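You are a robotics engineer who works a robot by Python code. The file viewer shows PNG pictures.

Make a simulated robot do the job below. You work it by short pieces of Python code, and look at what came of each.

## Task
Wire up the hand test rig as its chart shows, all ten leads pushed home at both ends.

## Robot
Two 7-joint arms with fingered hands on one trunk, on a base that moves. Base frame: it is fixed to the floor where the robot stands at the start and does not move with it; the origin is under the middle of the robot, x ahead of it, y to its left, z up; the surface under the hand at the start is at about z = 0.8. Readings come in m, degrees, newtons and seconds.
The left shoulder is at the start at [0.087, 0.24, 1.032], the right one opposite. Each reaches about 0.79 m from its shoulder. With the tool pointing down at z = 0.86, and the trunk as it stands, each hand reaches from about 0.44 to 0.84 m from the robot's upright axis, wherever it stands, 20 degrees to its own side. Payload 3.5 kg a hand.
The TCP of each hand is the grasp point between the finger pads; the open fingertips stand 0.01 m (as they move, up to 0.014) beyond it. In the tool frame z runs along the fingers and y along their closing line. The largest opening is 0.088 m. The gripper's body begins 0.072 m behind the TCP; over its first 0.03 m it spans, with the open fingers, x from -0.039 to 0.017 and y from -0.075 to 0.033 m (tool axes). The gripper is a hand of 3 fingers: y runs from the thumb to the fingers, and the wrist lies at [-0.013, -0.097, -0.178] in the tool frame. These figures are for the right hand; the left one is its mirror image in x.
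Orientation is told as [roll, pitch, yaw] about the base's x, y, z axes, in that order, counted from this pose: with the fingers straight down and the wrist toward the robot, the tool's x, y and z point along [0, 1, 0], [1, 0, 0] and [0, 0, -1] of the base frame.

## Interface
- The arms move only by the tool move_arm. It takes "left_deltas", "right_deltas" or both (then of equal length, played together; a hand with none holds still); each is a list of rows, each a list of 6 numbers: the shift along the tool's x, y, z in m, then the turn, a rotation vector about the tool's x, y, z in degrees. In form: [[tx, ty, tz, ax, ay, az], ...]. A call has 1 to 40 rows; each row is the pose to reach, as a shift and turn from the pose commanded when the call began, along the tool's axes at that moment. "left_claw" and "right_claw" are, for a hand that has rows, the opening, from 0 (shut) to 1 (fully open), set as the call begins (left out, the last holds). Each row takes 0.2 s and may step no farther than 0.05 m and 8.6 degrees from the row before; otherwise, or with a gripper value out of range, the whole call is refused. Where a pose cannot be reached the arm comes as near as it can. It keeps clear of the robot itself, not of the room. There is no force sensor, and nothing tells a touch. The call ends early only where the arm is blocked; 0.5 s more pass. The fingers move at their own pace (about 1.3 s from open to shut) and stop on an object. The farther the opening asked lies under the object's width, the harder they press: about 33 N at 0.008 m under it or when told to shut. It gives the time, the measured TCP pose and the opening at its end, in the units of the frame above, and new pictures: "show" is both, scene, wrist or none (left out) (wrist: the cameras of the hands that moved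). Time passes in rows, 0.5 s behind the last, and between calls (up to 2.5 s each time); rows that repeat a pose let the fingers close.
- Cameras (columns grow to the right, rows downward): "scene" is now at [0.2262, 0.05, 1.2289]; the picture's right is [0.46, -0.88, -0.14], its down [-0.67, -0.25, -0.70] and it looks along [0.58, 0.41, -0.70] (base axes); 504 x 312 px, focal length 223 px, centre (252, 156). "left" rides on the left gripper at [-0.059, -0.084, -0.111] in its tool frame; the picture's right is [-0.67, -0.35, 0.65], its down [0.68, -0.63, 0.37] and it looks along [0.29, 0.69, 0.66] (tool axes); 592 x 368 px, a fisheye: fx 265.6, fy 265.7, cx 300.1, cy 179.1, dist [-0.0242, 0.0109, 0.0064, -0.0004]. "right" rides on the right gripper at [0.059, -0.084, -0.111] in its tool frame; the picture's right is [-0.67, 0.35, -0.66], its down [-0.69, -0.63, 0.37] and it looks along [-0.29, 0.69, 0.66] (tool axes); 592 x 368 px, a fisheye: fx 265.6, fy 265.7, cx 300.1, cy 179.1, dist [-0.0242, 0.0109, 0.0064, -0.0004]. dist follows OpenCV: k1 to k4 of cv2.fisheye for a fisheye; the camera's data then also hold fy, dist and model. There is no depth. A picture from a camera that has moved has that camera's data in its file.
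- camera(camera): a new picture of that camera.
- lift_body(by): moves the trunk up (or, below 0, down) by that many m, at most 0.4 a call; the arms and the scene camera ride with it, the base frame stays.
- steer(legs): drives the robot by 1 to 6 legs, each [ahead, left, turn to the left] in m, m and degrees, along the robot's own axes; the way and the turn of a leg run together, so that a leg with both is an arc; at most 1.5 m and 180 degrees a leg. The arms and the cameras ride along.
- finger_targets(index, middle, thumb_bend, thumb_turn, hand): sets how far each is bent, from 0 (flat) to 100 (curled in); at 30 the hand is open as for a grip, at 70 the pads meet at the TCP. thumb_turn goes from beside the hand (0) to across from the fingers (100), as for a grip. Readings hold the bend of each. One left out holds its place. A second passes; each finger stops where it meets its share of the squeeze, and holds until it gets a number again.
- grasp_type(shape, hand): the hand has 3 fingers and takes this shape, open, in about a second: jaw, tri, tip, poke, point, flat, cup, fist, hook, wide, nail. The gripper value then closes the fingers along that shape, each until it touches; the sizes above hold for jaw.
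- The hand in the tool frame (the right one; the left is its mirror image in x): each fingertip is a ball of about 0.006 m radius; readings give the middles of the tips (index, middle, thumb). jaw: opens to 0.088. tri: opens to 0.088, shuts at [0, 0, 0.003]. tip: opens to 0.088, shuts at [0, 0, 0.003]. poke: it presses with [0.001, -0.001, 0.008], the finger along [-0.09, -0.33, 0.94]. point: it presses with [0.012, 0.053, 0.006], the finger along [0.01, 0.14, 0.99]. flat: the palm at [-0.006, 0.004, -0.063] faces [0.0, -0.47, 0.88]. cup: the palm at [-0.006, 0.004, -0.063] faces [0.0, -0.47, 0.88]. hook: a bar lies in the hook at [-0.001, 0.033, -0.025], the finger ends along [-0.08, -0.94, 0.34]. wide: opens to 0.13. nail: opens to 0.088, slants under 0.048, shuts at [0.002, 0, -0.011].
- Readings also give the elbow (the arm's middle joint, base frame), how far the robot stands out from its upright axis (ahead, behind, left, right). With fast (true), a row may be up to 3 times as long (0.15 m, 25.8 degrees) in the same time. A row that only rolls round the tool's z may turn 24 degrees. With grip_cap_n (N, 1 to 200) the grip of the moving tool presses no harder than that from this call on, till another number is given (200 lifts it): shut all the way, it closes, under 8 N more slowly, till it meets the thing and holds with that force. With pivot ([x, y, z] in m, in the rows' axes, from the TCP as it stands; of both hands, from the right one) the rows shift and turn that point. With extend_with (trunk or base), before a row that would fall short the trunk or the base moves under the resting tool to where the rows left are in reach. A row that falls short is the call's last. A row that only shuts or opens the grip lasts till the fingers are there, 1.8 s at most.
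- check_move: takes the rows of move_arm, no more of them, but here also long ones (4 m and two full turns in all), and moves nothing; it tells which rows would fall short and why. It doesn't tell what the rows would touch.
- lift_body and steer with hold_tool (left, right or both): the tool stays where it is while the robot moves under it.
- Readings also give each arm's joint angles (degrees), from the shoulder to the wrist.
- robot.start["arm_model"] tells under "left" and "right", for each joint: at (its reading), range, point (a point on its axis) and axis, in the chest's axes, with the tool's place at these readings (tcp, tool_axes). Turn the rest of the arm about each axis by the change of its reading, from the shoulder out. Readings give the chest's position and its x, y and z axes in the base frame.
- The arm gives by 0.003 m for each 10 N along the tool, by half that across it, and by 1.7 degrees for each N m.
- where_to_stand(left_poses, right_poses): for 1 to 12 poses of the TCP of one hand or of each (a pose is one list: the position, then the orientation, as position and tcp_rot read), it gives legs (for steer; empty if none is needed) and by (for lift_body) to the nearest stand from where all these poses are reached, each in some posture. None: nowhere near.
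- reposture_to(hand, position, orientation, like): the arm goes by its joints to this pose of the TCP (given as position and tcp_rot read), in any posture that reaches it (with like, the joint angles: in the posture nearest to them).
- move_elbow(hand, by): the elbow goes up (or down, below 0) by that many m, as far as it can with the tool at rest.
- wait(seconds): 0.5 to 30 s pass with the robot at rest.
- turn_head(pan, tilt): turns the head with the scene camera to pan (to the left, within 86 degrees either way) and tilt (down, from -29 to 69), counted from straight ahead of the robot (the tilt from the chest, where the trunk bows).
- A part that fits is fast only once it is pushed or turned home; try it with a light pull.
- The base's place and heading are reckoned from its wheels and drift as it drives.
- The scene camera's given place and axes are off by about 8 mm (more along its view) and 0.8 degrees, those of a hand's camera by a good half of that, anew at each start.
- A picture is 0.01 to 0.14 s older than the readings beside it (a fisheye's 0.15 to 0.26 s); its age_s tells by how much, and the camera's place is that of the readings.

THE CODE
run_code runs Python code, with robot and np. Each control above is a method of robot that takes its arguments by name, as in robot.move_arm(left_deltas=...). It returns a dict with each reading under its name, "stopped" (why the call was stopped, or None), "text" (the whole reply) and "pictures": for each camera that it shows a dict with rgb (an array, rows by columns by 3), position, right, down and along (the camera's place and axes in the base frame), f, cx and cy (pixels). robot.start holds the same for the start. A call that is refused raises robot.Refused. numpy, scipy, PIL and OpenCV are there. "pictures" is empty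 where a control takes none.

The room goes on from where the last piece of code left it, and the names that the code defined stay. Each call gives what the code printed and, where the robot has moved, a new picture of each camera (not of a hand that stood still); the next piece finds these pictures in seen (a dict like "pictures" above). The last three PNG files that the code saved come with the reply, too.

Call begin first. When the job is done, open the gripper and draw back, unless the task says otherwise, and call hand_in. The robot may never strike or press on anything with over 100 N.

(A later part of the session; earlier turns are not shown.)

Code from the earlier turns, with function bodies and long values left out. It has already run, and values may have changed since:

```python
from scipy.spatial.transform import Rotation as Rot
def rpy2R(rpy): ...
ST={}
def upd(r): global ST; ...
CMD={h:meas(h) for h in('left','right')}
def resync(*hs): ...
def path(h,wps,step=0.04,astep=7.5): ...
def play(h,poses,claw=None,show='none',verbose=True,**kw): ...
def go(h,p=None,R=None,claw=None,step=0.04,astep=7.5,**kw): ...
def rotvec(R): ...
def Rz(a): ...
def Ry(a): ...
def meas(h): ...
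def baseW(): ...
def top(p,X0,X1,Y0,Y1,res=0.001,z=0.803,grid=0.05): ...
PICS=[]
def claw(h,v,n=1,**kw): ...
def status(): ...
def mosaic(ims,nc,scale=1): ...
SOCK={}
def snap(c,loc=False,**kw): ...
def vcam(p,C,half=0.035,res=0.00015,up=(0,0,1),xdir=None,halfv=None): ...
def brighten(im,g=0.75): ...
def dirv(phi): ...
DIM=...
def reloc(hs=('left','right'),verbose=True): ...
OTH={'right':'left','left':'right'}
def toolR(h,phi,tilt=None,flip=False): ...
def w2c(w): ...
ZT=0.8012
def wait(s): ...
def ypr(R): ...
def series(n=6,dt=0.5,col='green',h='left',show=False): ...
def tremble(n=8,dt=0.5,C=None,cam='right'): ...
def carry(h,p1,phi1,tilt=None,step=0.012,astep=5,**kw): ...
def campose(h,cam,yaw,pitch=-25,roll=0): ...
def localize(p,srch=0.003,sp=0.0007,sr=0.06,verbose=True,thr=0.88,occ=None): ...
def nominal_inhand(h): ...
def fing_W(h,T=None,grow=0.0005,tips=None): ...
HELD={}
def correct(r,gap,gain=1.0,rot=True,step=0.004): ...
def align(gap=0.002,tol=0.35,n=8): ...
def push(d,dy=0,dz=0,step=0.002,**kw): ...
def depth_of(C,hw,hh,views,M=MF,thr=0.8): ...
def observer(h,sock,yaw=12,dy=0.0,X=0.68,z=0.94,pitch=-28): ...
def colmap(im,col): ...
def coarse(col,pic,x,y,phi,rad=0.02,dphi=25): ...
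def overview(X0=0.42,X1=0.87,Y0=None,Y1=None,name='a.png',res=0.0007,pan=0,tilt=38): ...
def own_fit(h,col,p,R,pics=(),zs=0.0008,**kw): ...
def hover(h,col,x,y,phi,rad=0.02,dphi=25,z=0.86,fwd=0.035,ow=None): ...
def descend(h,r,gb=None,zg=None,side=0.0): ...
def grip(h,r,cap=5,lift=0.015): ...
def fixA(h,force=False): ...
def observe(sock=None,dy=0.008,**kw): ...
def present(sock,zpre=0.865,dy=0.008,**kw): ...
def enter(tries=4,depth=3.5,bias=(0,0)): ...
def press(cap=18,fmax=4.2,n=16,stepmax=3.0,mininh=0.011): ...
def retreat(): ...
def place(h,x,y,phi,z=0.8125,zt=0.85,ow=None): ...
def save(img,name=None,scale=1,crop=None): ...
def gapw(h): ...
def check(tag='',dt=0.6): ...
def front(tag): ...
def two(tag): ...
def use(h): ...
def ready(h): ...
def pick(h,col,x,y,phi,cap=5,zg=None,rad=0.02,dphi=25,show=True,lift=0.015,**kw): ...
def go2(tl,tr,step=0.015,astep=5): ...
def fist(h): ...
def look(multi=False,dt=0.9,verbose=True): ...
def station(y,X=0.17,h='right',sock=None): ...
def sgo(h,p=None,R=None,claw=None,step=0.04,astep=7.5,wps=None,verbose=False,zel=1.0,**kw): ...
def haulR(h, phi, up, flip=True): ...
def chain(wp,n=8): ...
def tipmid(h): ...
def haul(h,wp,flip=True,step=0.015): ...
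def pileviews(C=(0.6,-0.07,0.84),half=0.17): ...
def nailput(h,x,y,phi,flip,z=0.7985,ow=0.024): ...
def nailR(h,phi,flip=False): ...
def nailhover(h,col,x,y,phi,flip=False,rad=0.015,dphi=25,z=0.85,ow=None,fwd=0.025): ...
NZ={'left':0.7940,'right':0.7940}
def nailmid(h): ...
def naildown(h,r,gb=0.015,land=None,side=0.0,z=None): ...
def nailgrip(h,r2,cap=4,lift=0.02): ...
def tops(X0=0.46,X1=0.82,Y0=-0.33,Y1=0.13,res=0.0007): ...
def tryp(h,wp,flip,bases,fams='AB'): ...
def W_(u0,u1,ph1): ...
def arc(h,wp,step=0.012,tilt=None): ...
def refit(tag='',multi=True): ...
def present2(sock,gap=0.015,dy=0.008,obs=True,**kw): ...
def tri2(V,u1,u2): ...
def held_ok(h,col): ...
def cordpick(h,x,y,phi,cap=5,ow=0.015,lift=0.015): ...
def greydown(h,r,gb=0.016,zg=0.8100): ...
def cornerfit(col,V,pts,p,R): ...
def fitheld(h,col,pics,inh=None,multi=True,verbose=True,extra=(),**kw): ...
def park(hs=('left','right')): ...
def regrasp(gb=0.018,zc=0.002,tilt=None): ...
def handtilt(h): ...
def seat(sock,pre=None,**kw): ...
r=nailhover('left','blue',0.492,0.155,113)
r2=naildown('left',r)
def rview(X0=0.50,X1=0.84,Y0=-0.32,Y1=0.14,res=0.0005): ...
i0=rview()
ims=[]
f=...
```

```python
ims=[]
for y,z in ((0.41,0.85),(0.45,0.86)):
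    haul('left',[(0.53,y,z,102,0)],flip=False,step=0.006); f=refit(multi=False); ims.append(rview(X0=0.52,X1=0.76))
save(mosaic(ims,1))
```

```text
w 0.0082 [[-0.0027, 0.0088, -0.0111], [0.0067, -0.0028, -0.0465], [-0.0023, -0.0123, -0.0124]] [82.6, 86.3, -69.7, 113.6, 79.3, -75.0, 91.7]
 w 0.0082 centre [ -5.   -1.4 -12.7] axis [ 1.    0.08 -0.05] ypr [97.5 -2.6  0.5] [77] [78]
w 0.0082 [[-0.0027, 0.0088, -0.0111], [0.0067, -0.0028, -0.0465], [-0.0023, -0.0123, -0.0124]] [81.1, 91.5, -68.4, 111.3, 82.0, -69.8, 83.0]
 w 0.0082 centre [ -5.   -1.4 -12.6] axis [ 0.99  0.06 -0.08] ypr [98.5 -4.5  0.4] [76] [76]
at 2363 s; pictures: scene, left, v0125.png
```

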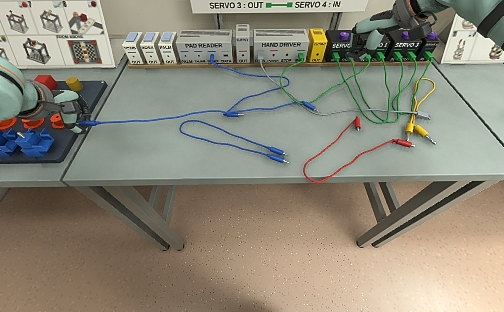

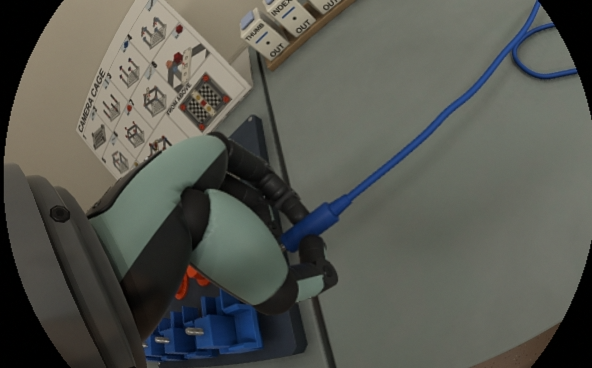

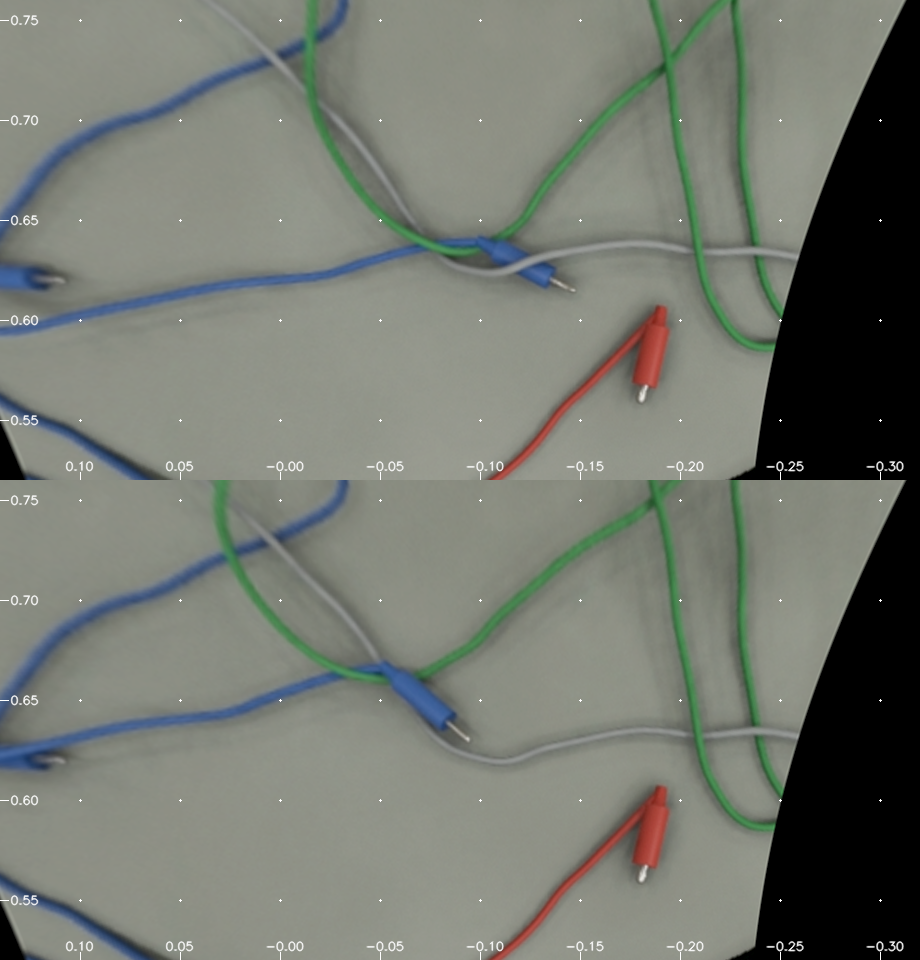

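```python
sgo('right',[0.66,-0.10,0.93],toolR('right',-45))
ims=[]
for x,y,z in ((0.49,0.462,0.86),(0.45,0.475,0.86)):
    haul('left',[(x,y,z,106,0)],flip=False,step=0.006); f=refit(multi=False); ims.append(rview(X0=0.56,X1=0.84,Y0=-0.28,Y1=0.18))
save(mosaic(ims,1))
```

```text
w 0.0082 [[-0.0027, 0.0088, -0.0111], [0.0067, -0.0028, -0.0465], [-0.0023, -0.0123, -0.0124]] [79.1, 98.7, -68.1, 120.2, 80.7, -70.6, 90.4]
 w 0.0082 centre [ -4.9  -1.1 -12.1] axis [ 0.99  0.06 -0.13] ypr [102.5  -7.3   0.2] [74] [74]
w 0.0082 [[-0.0027, 0.0088, -0.0111], [0.0067, -0.0028, -0.0465], [-0.0023, -0.0123, -0.0124]] [76.2, 107.1, -68.2, 127.7, 78.9, -66.0, 90.9]
 w 0.0082 centre [ -5.3  -1.3 -12.4] axis [ 0.99  0.04 -0.12] ypr [103.3  -6.9   0.2] [78] [78]
at 2375 s; pictures: scene, right, left, v0126.png
```

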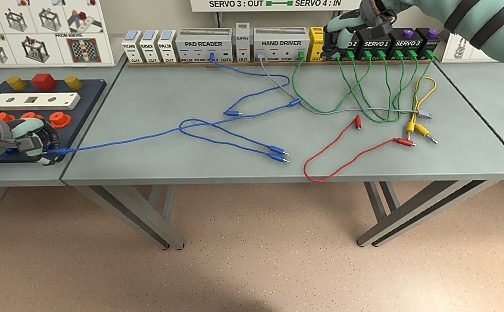

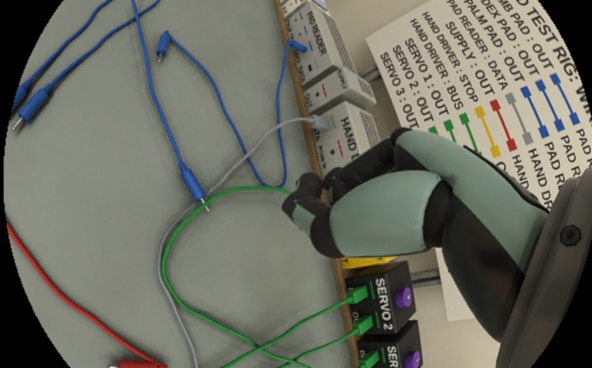

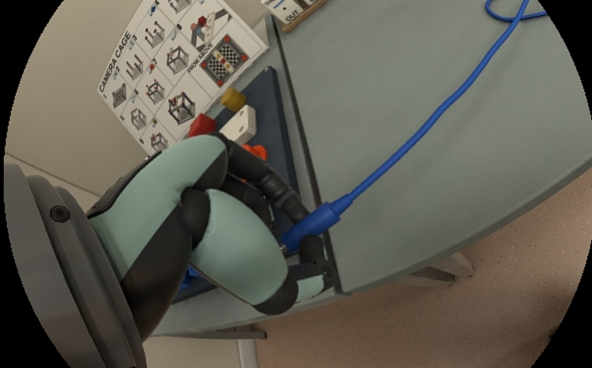

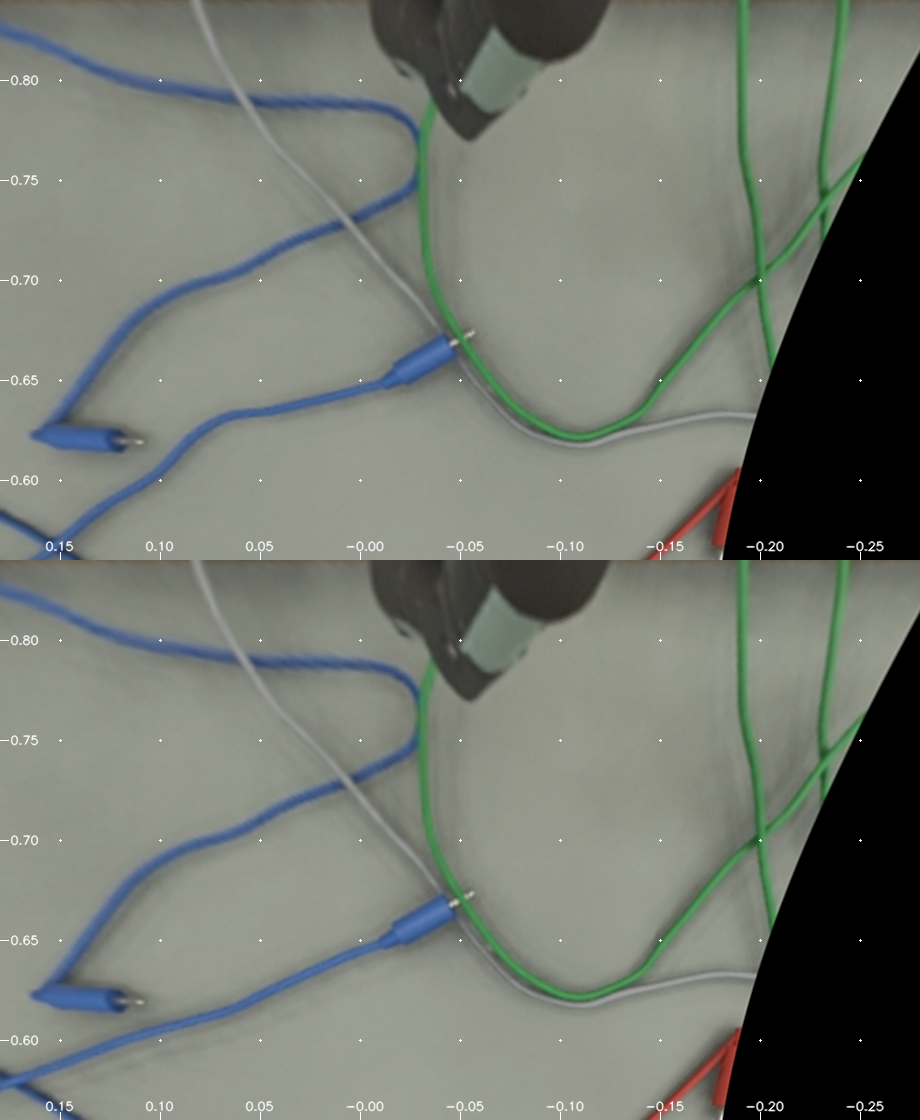

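```python
park(('right',))
haul('left',[(0.48,0.45,0.93,100,0),(0.56,0.43,0.97,75,0),(0.62,0.42,0.96,40,0)],flip=False,step=0.012); f=refit()
def drivehold(X,Y,h):
    b=baseW(); d=Rz(-b[2])@np.array([X-b[0],Y-b[1],0]); legs=[[float(d[0]),float(d[1]),0.0]]+([[0,0,float(-b[2])]] if abs(b[2])>0.8 else [])
    r=upd(robot.steer(legs=legs,hold_tool=h)); wait(0.5); resync()
    if r['stopped']: print('!! steer',r['stopped'],r['text'][:300])
drivehold(0.05,0.33,'left'); status(); f=refit()
s=overview(X0=0.38,Y0=-0.20,Y1=0.62)
```

```text
w 0.0082 [[-0.0027, 0.0088, -0.0111], [0.0067, -0.0028, -0.0465], [-0.0023, -0.0123, -0.0124]] [91.1, 70.1, -53.1, 62.0, 134.7, -88.6, -11.3]
 w 0.0082 centre [-4.7 -0.2 -9.5] axis [ 0.94  0.08 -0.32] ypr [ 35.1 -18.9   0.6] [72] [72]
left [0.6183 0.4294 0.96  ] [  0.    0.  -49.8] cmderr [0. 0. 0.] w 0.0082 nail q [100.2, 63.5, -62.2, 102.4, 111.5, -74.6, 35.3] elb [0.404 0.751 1.088]
right [0.5268 0.1197 0.9997] [  0.1 -15.   25.1] cmderr [0. 0. 0.] w 0.0807 fist q [90.7, 105.4, -54.1, 137.3, 95.9, -56.2, 59.5] elb [ 0.222 -0.176  1.136]
base [ 0.0446  0.3401 -0.2782] chest [0.1039 0.3414 1.0387] t 2393.8
 w 0.0082 centre [-4.4 -0.  -9. ] axis [ 0.91  0.06 -0.42] ypr [ 36.6 -25.    0.1] [70] [70]
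at 2394 s; pictures: scene, right, left, v0127.png
```

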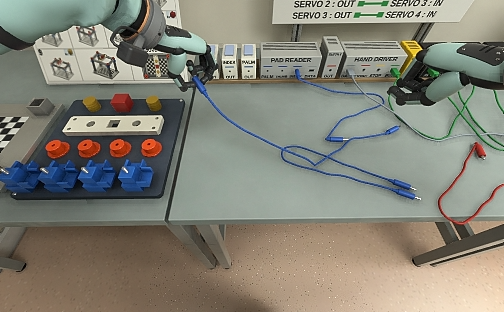

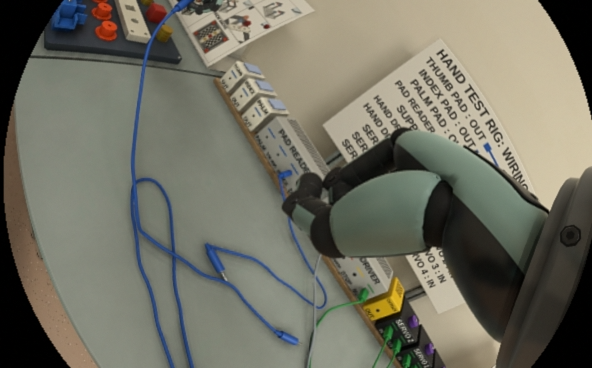

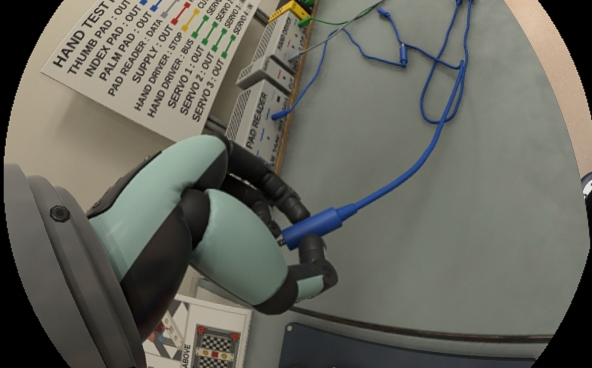

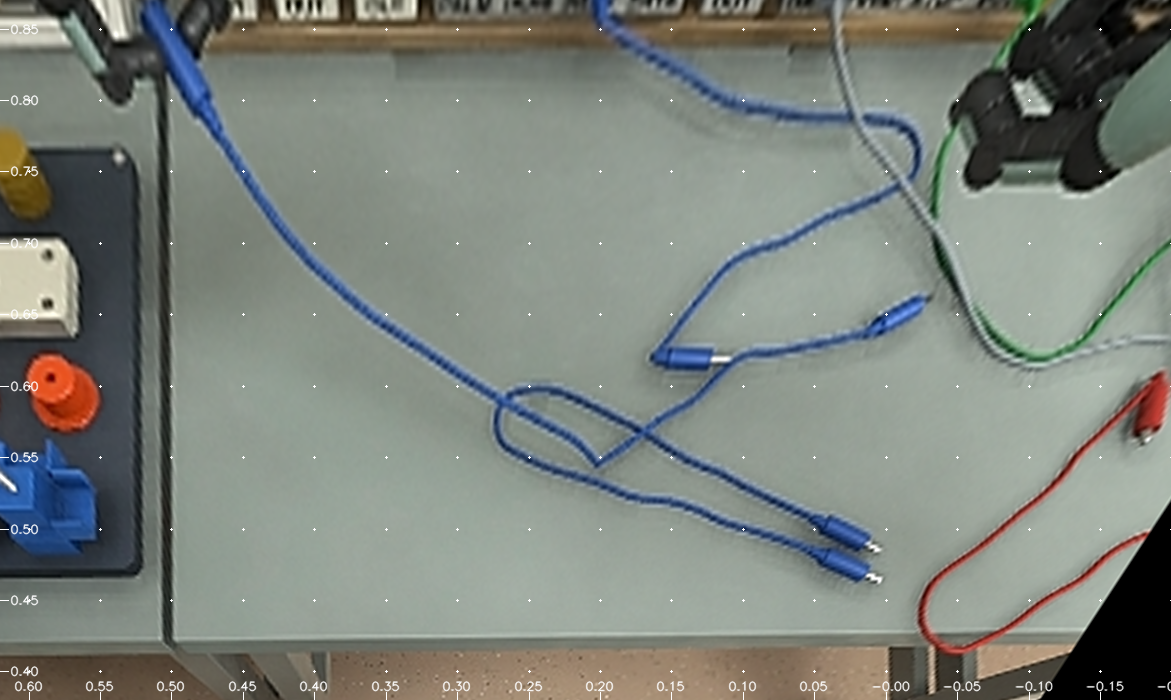

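```python
haul('left',[(0.70,0.43,0.86,20,0)],flip=False,step=0.01)
drivehold(0.16,0.35,'left')
sgo('right',[0.74,0.28,0.93],rpy2R([0,-22,12])); reloc(('right',)); f=refit()
def relevel(h,x,y,phi,cap=4):
    R=nailR(h,phi); sgo(h,[x,y,0.822],R,step=0.01,astep=5); go(h,[x,y,0.7945],None,step=0.004,verbose=False); wait(0.6)
    D=DIM[HELD['col']]; claw(h,w2c(D['W']+0.006),n=4,verbose=False); wait(0.6)
    T=meas(h); ph=phi; p=T[0]+T[1]@nailmid(h)+dirv(ph)*0.013; p[2]=ZT+D['H']/2
    r=own_fit(h,HELD['col'],p,Rz(ph),zs=0.001); r['flip']=False; print('rel',(T[1].T@(r['p']-T[0])*1e3).round(1)); return r
r=relevel('left',0.73,0.43,15); save(mosaic(r['ims'],1)); status()
```

```text
w 0.008 [[-0.0027, 0.0088, -0.0111], [0.0067, -0.0028, -0.0465], [-0.0023, -0.0123, -0.0124]] [100.7, 50.0, -79.7, 69.7, 133.6, -62.3, -19.7]
loc right 972 n 39 / 39 face 27 med 0.07 d mm [1.1 4.6 1.3] deg [0.06 0.13 0.07] sd [0.08 0.16 0.13]
reloc: base [ 0.1589  0.3509 -0.1782] -> [ 0.16    0.355  -0.1121]
 w 0.0079 centre [-4.6  0.2 -8.7] axis [ 0.9   0.01 -0.44] ypr [ 19.5 -26.   -1. ] [69] [70]
fit blue p [0.7381 0.4385 0.8066] ypr [40.4  5.3  1.2] sd mm [0.58 0.69 0.74] deg [0.63 2.39 2.4 ] inl [80] of [84] {}
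rel [  9.8  -5.7 -11. ]
left [0.7303 0.4305 0.7955] [  0.4  -0.1 -74.9] cmderr [0.3 0.5 1. ] w 0.0182 nail q [96.9, 58.0, -85.3, 95.3, 119.1, -46.8, -13.3] elb [0.541 0.748 1.047]
right [0.7393 0.2874 0.9337] [ -0.2 -22.   12.3] cmderr [-1.8  2.7  3.7] w 0.0807 fist q [95.4, 58.7, -65.9, 124.0, 63.8, -92.5, 107.4] elb [ 0.537 -0.041  1.053]
base [ 0.16    0.355  -0.1121] chest [0.2234 0.3551 1.0346] t 2413.5
at 2414 s; pictures: scene, right, left, v0128.png
```

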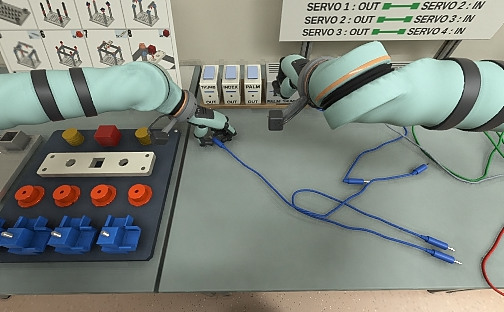

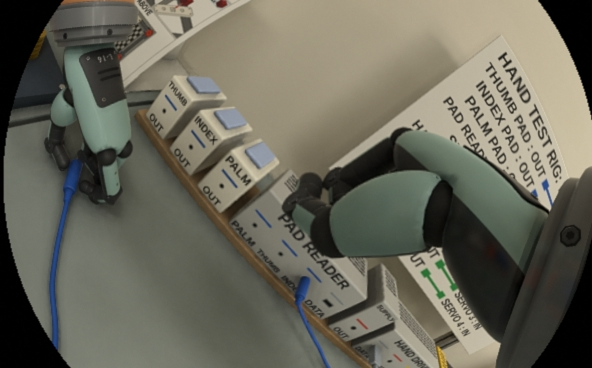

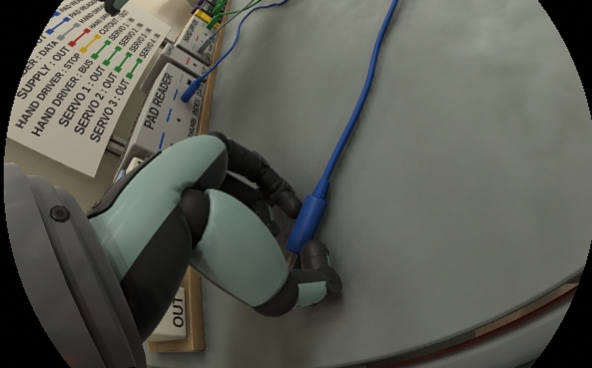

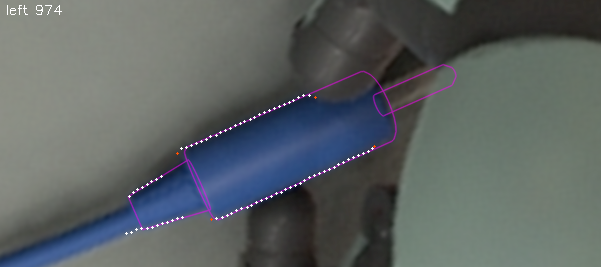

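```python
claw('left',w2c(0.021),n=3,verbose=False); go('left',CMD['left'][0]+[0,0,0.022],None,step=0.006,verbose=False); wait(0.6)
r=own_fit('left','blue',r['p'],r['R'],zs=0.001); r['flip']=False
r2=naildown('left',r,gb=0.017); f=nailgrip('left',r2,cap=4)
save(mosaic(r2['ims']+f['ims'],2))
```

```text
fit blue p [0.7355 0.4413 0.8059] ypr [44.3  3.4  1.5] sd mm [0.4  0.48 0.77] deg [0.05 2.25 1.81] inl [87] of [87] {}
fit blue p [0.7358 0.4397 0.8061] ypr [45.1  2.7  1.5] sd mm [0.43 0.28 0.54] deg [0.01 1.99 1.45] inl [80] of [80] {}
xy err [ 0.3 -1.8  0. ]
down [0.7248 0.4281 0.7954] [[-0.0021, 0.0172, -0.0112], [0.0074, -0.0033, -0.0396], [-0.0025, -0.0174, -0.0117]]
w 0.0079 [[-0.0032, 0.008, -0.0113], [0.0062, -0.0032, -0.0459], [-0.002, -0.0127, -0.0124]] centre [ -0.2  -2.  -13. ] [41.4  2.4  1.4] [64] [64]
at 2424 s; pictures: scene, left, v0129.png
```

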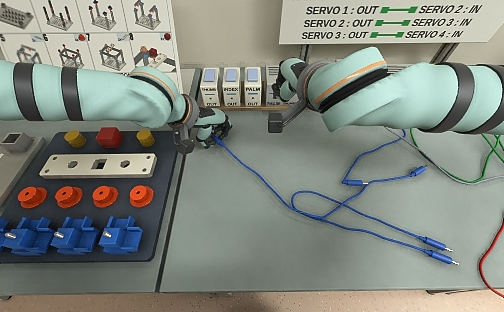

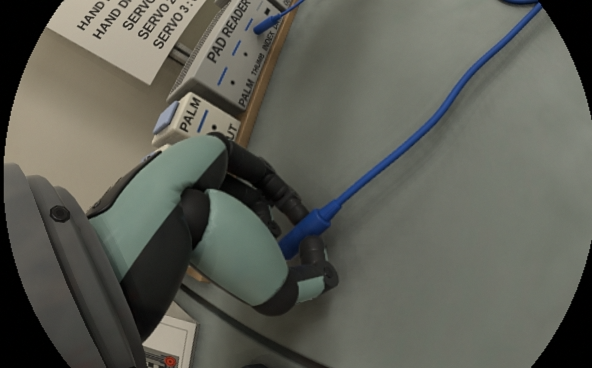

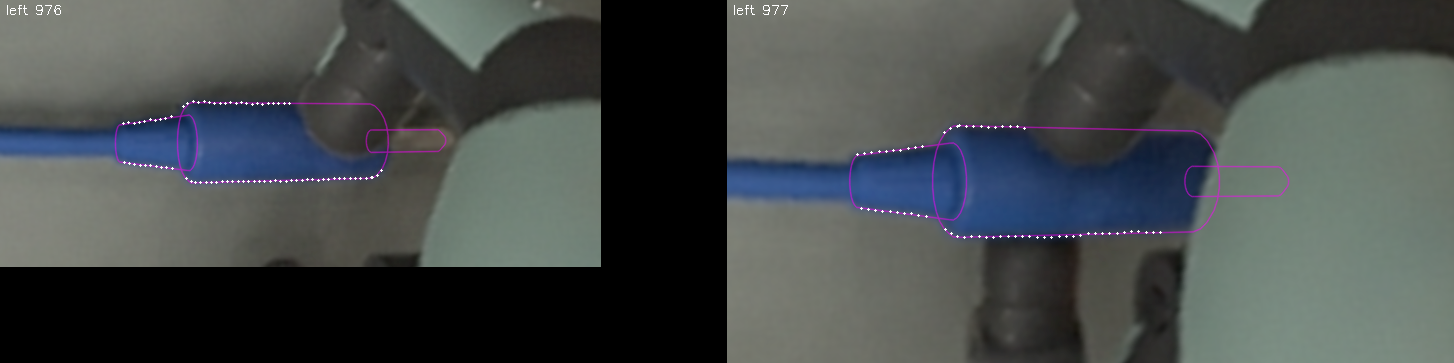

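```python
haul('left',[(0.76,0.45,0.835,3,0)],flip=False,step=0.01); f=refit()
sgo('right',[0.68,0.25,0.97],None)
r=present2('thumb'); save(mosaic(r['ims'],2))
```

```text
w 0.0078 [[-0.0032, 0.008, -0.0113], [0.0062, -0.0032, -0.0459], [-0.002, -0.0127, -0.0124]] [97.7, 55.8, -78.9, 81.6, 139.9, -65.6, -32.9]
 w 0.0078 centre [ -0.5  -2.2 -12.7] axis [1.   0.03 0.08] ypr [1.5 4.4 1.3] [62] [62]
hand turn [ 0.  -4.6  1.5]
tip [-13.97   3.5    3.84] ypr [  6.5 -12.5   0.9] gap 26.6 inh [ 15.7  -2.1 -11.2] hand-cmd [0.2 1.7 1.2] inl [54, 70] [55, 83] loc 18 32 w 0.0071
at 2440 s; pictures: scene, right, left, v0130.png
```

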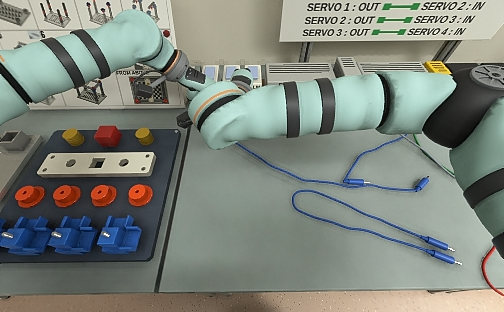

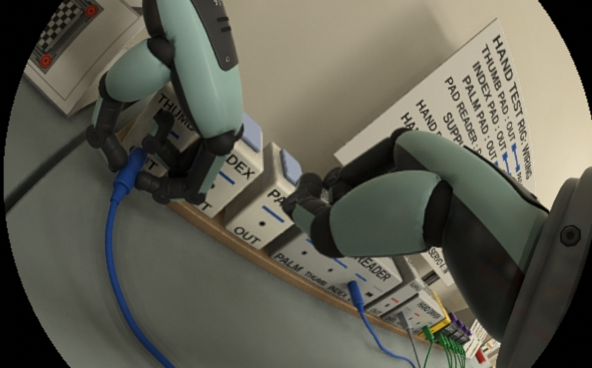

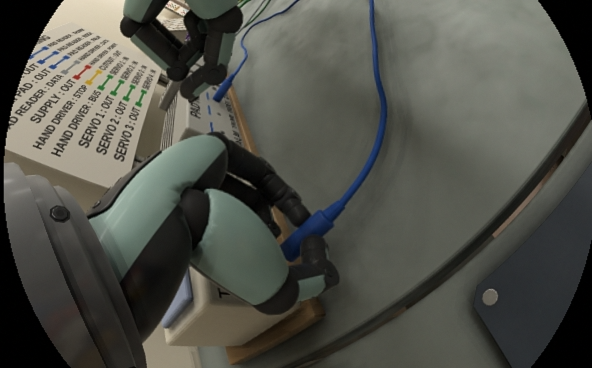

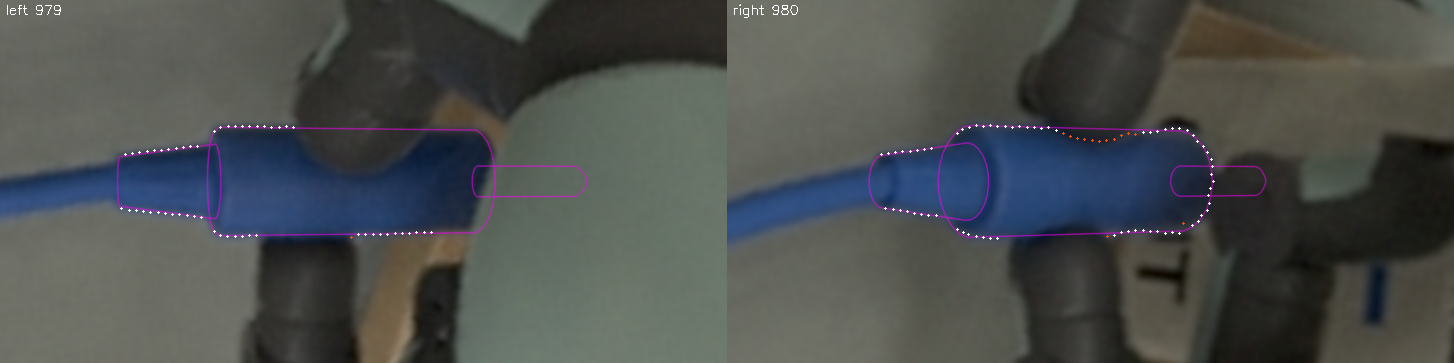

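```python
cands=[p for p in PICS[-14:] if p['name']=='right']
print([(p['id'],p['position'].round(3),p.get('nloc')) for p in cands])
pa=[p for p in cands if p['id']==972][0]; pb=cands[-1]
va=vcam(pa,[0.865,0.345,0.865],0.05,0.00016); vb=vcam(pb,[0.865,0.345,0.865],0.05,0.00016)
save(mosaic([brighten(va['rgb']),brighten(vb['rgb'])],2))
```

```text
[(968, array([ 0.558, -0.107,  1.029]), None), (972, array([0.618, 0.321, 1.001]), 39), (980, array([0.681, 0.448, 0.943]), 32)]
at 2440 s; pictures: v0131.png
```

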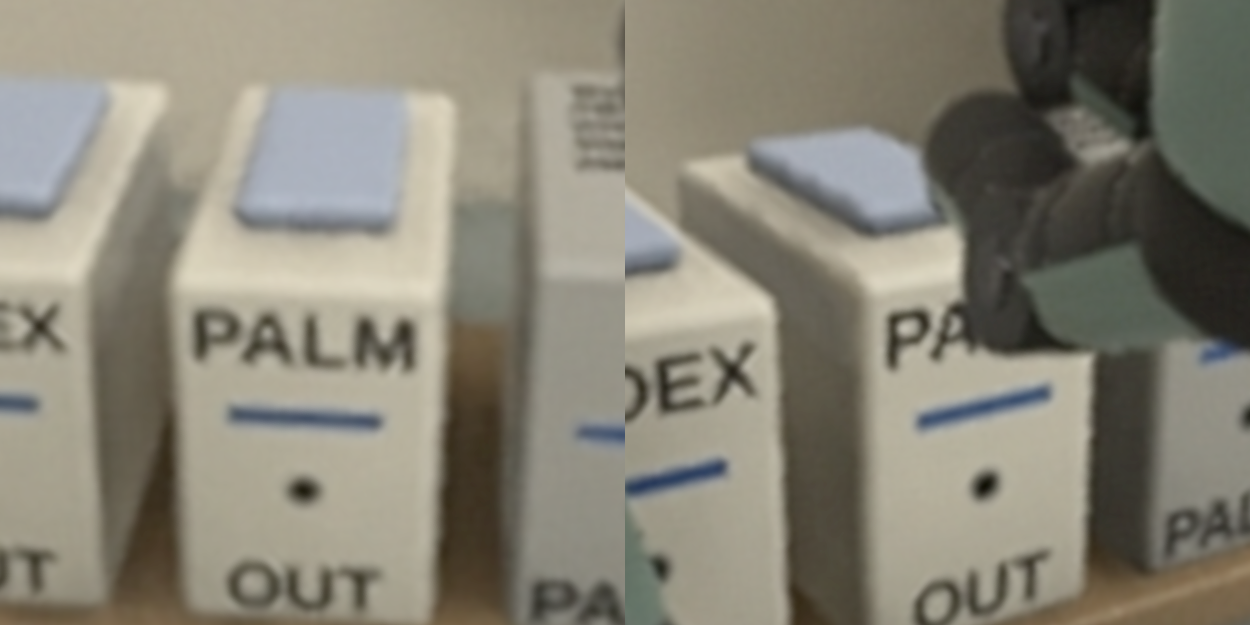

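```python
MINT=[-3.0]
def correct(r,gap,gain=1.0,rot=True,step=0.004):
    h=HELD['h']; p,R=CMD[h]; Rp=r['R']
    if DIM[HELD['col']]['box']: dR=Rp.T
    else:
        ax=np.cross(Rp[:,0],[1,0,0]); dR=Rot.from_rotvec(ax/max(np.linalg.norm(ax),1e-9)*np.arcsin(min(1,np.linalg.norm(ax)))).as_matrix()
        t=np.degrees(np.arcsin((dR@R)[0,2]))
        if t<MINT[0]: dR=Ry(-(MINT[0]-t))@dR
    ang=np.degrees(np.linalg.norm(rotvec(dR)))
    if not rot or ang<1.2: dR=np.eye(3)
    tgt=SOCK[HELD['sock']]-[gap,0,0]; d=tgt-r['tip']; d[1:]*=gain
    off=r['T'][0]-r['tip']; pn=p+d+(dR@off-off)
    go(h,pn,dR@R,step=step,astep=3,verbose=False)
def align(gap=0.002,tol=0.35,n=8):
    r=HELD['r']; h=HELD['h']
    for i in range(n):
        e=r['e']; a=ypr(r['R'])
        if not DIM[HELD['col']]['box']:
            a[2]=0
            if handtilt(h)<MINT[0]+1.3 and a[1]<0: a[1]=0
        if i>0 and np.abs(e[1:]).max()<tol and abs(e[0]+gap*1e3)<1.0 and np.abs(a).max()<2.0: return True
        correct(r,gap,gain=1.0 if np.abs(e[1:]).max()>1.3 else 0.7); r=look()
    return np.abs(r['e'][1:]).max()<tol
print(handtilt('left'))
correct(HELD['r'],0.008); look(); print(handtilt('left'))
correct(HELD['r'],0.004); r=look(); print(handtilt('left'))
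save(mosaic(r['ims'],2))
```

```text
4.560809762243354
tip [-7.39 -3.04 -1.96] ypr [-2.2 -3.7  1.6] gap 20.4 inh [16.2 -0.8 -9.4] hand-cmd [0.5 0.4 1.4] inl [50, 34] [53, 58] loc 13 32 w 0.0066
-3.0000472607566673
tip [-4.12 -0.68  3.05] ypr [ -1.1 -11.1   1.7] gap 16.9 inh [ 16.1  -1.3 -11.1] hand-cmd [ 0.5 -0.3  1.1] inl [54, 57] [54, 72] loc 11 32 w 0.0058
-3.0000021529848833
at 2448 s; pictures: scene, left, v0132.png
```

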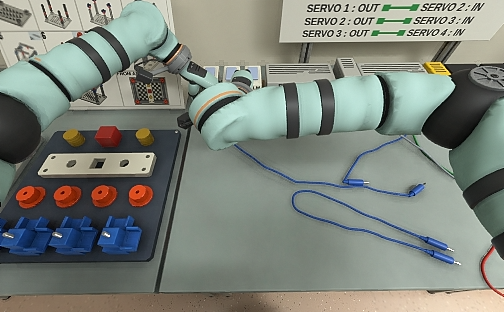

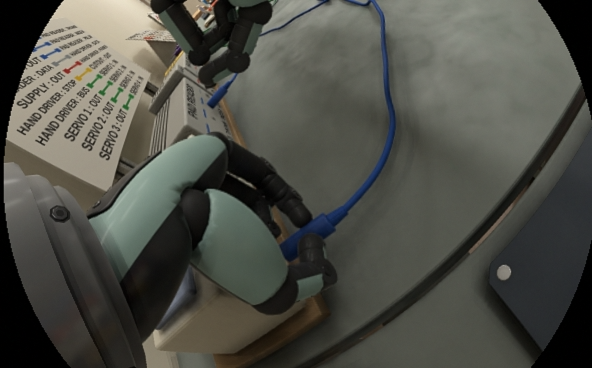

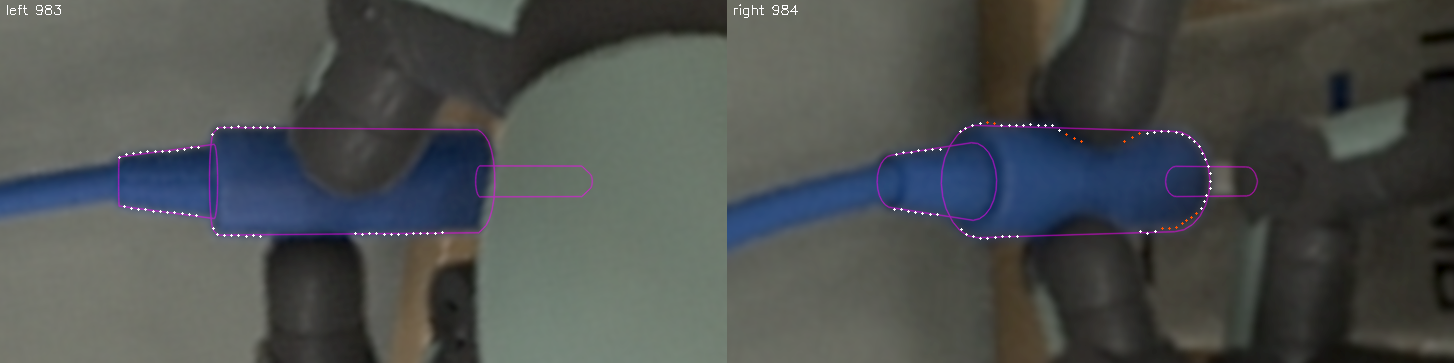

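```python
p0=CMD['left'][0].copy()
play('left',path('left',[(p0+[-0.035,-0.004,-0.004],nailR('left',5)),([0.765,0.445,0.812],nailR('left',10)),([0.76,0.445,0.7985],nailR('left',10))],0.014,5),verbose=False,grip_cap_n=2.5)
print(ST['left_gripper_width']); a0=snap('left')
claw('left',w2c(0.021),n=4,verbose=False); wait(0.4); go('left',CMD['left'][0]+[0.01,0,0.035],None,step=0.008,verbose=False); wait(0.8)
a=snap('left'); x,y,phi,sc=coarse('blue',a,0.76,0.445,20,0.02,40); print(x,y,phi,sc)
r=own_fit('left','blue',np.array([x,y,ZT+0.0058])+dirv(phi)*0.015,Rz(phi),zs=0.001); r['flip']=False
save(mosaic([a0['rgb'],a['rgb']],2)); save(mosaic(r['ims'],2))
```

```text
0.0
0.7750884572681199 0.43513397459621556 60 0.6058638377856183
fit blue p [0.7886 0.4585 0.8065] ypr [62.2 -1.4 -0. ] sd mm [0.55 0.53 0.9 ] deg [0.03 2.27 1.75] inl [61] of [65] {}
at 2455 s; pictures: scene, left, v0133.png, v0134.png
```

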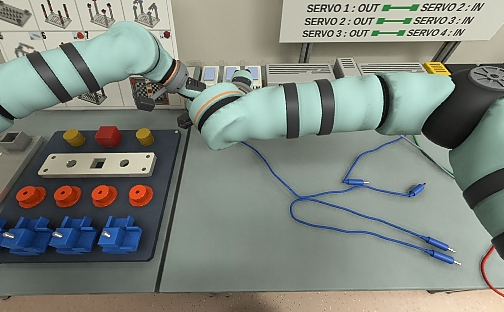

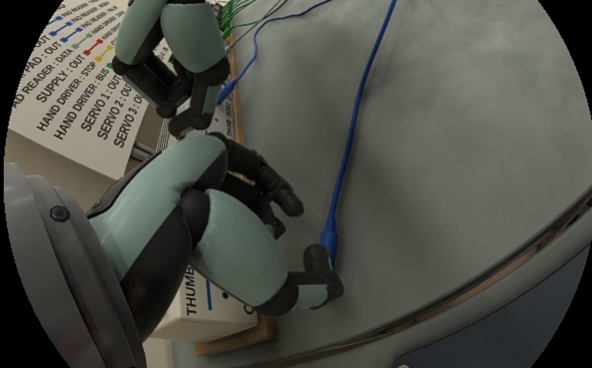

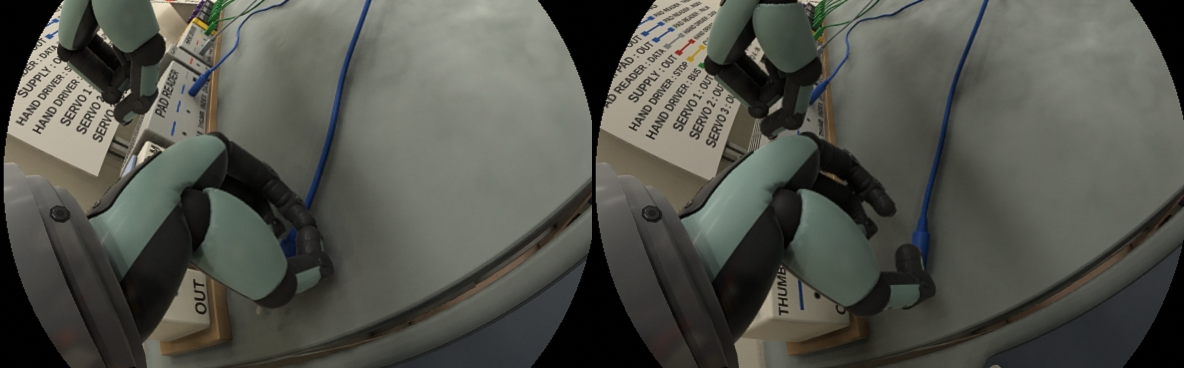

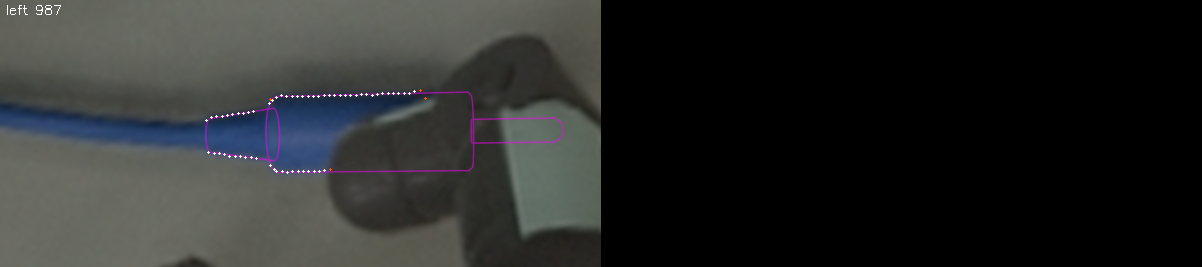

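```python
print(NZ)
sgo('right',wps=[(CMD['right'][0]+[-0.04,-0.08,0.04],None)]); sgo('right',[0.72,0.22,0.97],None)
r=nailhover('left','blue',0.781,0.445,62,z=0.845)
r2=naildown('left',r,gb=0.019,z=0.798)
for z in (0.796,0.795,0.794,0.793,0.792,0.791):
    go('left',[CMD['left'][0][0],CMD['left'][0][1],z],None,verbose=False); wait(0.5)
    print(z,((meas('left')[0]-CMD['left'][0])*1e3).round(1),np.array(ST['left_fingertips'])[[0,2]].tolist(),ST['left_bend'])
save(mosaic(r2['ims'],2))
```

```text
{'left': 0.794, 'right': 0.794}
fit blue p [0.7894 0.4596 0.8069] ypr [60.7  0.9 -0. ] sd mm [0.38 0.16 0.69] deg [0.01 2.23 1.17] inl [115] of [115] {}
score 0.85
fit blue p [0.7898 0.4587 0.807 ] ypr [60.3  1.6 -0. ] sd mm [0.5  0.39 0.72] deg [0.01 2.51 1.62] inl [75] of [75] {}
xy err [-0.2 -0.3  0. ]
down [0.7817 0.4439 0.7969] [[-0.0025, 0.0169, -0.0111], [0.0076, -0.0035, -0.0398], [-0.0006, -0.0177, -0.0112]]
0.796 [ 1.6 -0.3 -1.9] [[-0.0025, 0.0169, -0.0111], [-0.0006, -0.0177, -0.0112]] [71.0, 93.0, 50.0, 100.0]
0.795 [ 1.7 -0.2 -0.9] [[-0.0025, 0.0169, -0.0111], [-0.0006, -0.0177, -0.0112]] [71.0, 93.0, 50.0, 100.0]
0.794 [-0.1  0.3  1.7] [[-0.0025, 0.0169, -0.0111], [-0.0013, -0.0182, -0.0124]] [71.0, 93.0, 50.0, 100.0]
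0.793 [-0.   0.1  3. ] [[-0.0025, 0.0169, -0.0111], [-0.0013, -0.0182, -0.0124]] [71.0, 93.0, 50.0, 100.0]
0.792 [-0.6  0.2  4. ] [[-0.0025, 0.0169, -0.0111], [-0.0013, -0.0182, -0.0124]] [71.0, 93.0, 50.0, 100.0]
0.791 [-0.4 -0.1  4.8] [[-0.0025, 0.0169, -0.0111], [-0.0013, -0.0182, -0.0124]] [71.0, 93.0, 50.0, 100.0]
at 2470 s; pictures: scene, right, left, v0135.png
```

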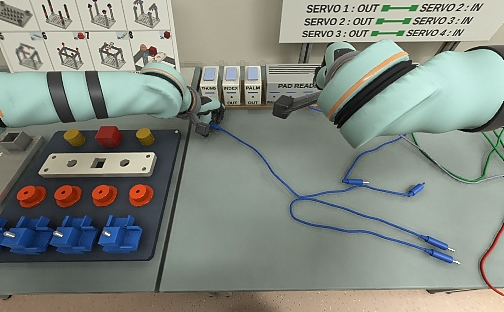

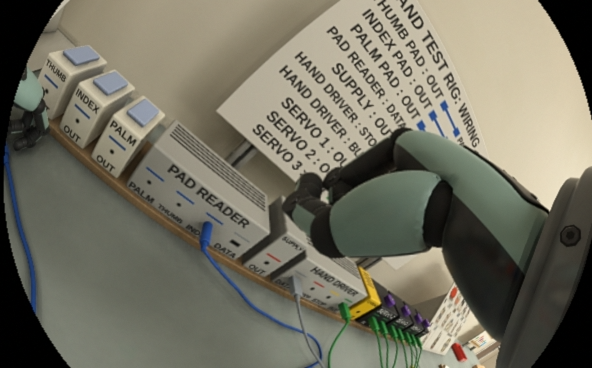

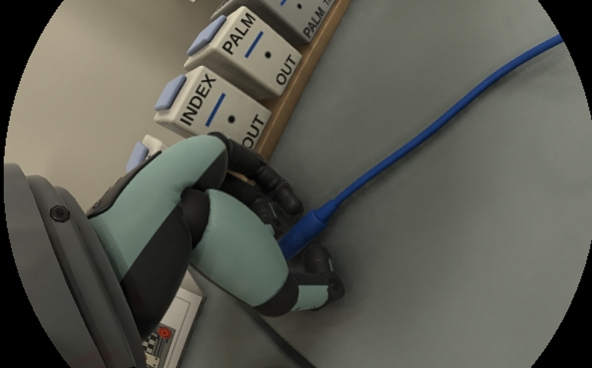

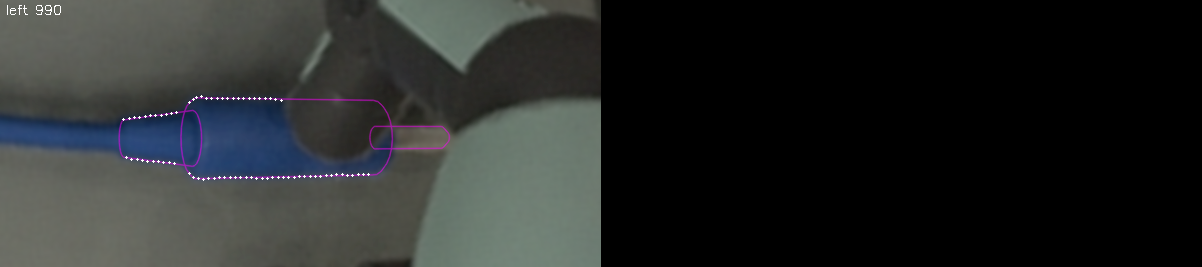

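```python
p0=CMD['left'][0].copy(); go('left',[p0[0],p0[1],0.798],None,verbose=False)
p0=p0-dirv(60)*0.003; go('left',[p0[0],p0[1],0.798],None,verbose=False); wait(0.4); go('left',[p0[0],p0[1],0.7938],None,verbose=False); wait(0.5)
f=nailgrip('left',r2,cap=4,lift=0.012)
haul('left',[(0.785,0.48,0.825,65,0),(0.785,0.525,0.83,70,0)],flip=False,step=0.01); f1=refit()
haul('left',[(0.775,0.47,0.828,35,0),(0.78,0.452,0.828,2,0)],flip=False,step=0.012); f2=refit()
save(mosaic(f['ims']+f1['ims']+f2['ims'],2))
```

```text
w 0.0086 [[-0.0035, 0.0084, -0.0117], [0.0074, -0.003, -0.0445], [-0.0024, -0.0133, -0.0127]] centre [  6.2  -0.5 -11.7] [57.7  2.6 -0. ] [50] [50]
w 0.0071 [[-0.0027, 0.0076, -0.0099], [0.0068, -0.0021, -0.0456], [-0.0024, -0.0133, -0.0127]] [101.8, 68.0, -88.8, 102.2, 82.3, -54.2, 63.8]
 w 0.0072 centre [  5.6  -1.5 -12.4] axis [0.99 0.09 0.06] ypr [64.7  3.3 -0.4] [48] [48]
w 0.0071 [[-0.0027, 0.0076, -0.0099], [0.0068, -0.0021, -0.0456], [-0.0024, -0.0133, -0.0127]] [92.3, 50.5, -69.7, 72.8, 137.4, -74.2, -33.2]
 w 0.0071 centre [  5.3  -1.8 -12.6] axis [0.99 0.1  0.1 ] ypr [-4.1  5.7 -0.2] [47] [47]
at 2485 s; pictures: scene, left, v0136.png
```

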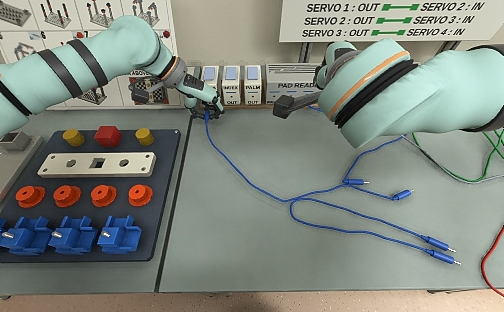

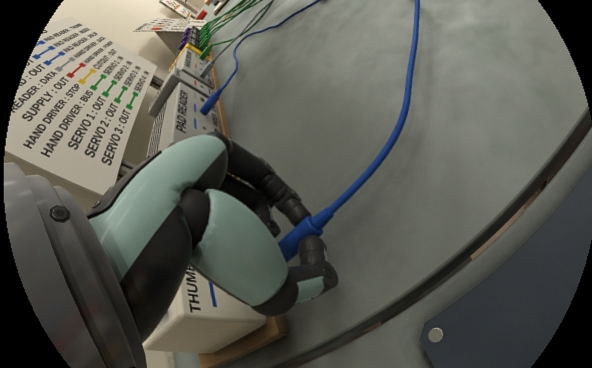

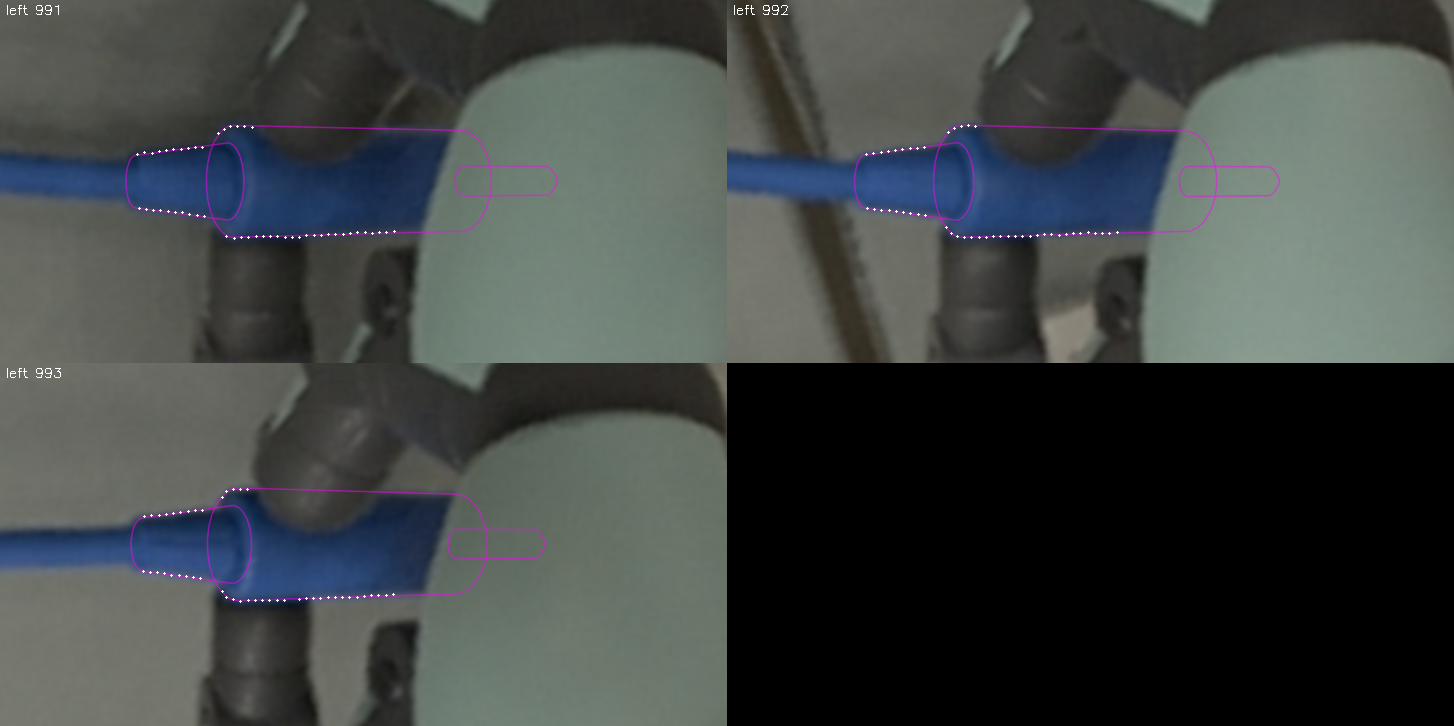

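```python
def present3(sock,gap=0.010,dy=0.008,**kw):
    h=HELD['h']; o=OTH[h]; HELD['sock']=sock; D=DIM[HELD['col']]; pi,Ri=HELD['inh']
    R0=toolR(h,0,tilt=0); ax=R0@Ri[:,0]
    v=np.cross(ax,[1,0,0]); R=Rot.from_rotvec(v/max(np.linalg.norm(v),1e-9)*np.arccos(np.clip(ax[0],-1,1))).as_matrix()@R0
    t=np.degrees(np.arcsin(R[0,2]))
    if t<MINT[0]: R=Ry(-(MINT[0]-t))@R
    print('hand turn',np.degrees(rotvec(R@R0.T)).round(1))
    p=SOCK[sock]-[gap,0,0]-R@(pi+Ri[:,0]*D['Lt'])
    fixA(o); sgo(h,wps=[(p+[-0.015,0,0.002],R),(p,R)],step=0.010,astep=5)
    observe(sock,dy,**kw); return look(multi=True)
r=present3('thumb')
correct(r,0.004); r=look(); print(handtilt('left'))
save(mosaic(r['ims'],2))
```

```text
hand turn [ 0.  -5.8  6. ]
tip [-6.63  3.63  2.86] ypr [ 5.4 -7.7 -0.5] gap 19.5 inh [ 21.7  -0.6 -11.5] hand-cmd [2.2 2.  0.5] inl [43, 33] [43, 64] loc 20 30 w 0.0071
tip [-4.68 -0.98  0.6 ] ypr [-0.3 -0.3  0.1] gap 17.7 inh [ 21.5  -0.6 -11.7] hand-cmd [1.7 1.1 0.8] inl [45, 35] [46, 65] loc 16 30 w 0.0071
-1.883992138774358
at 2491 s; pictures: scene, right, left, v0137.png
```

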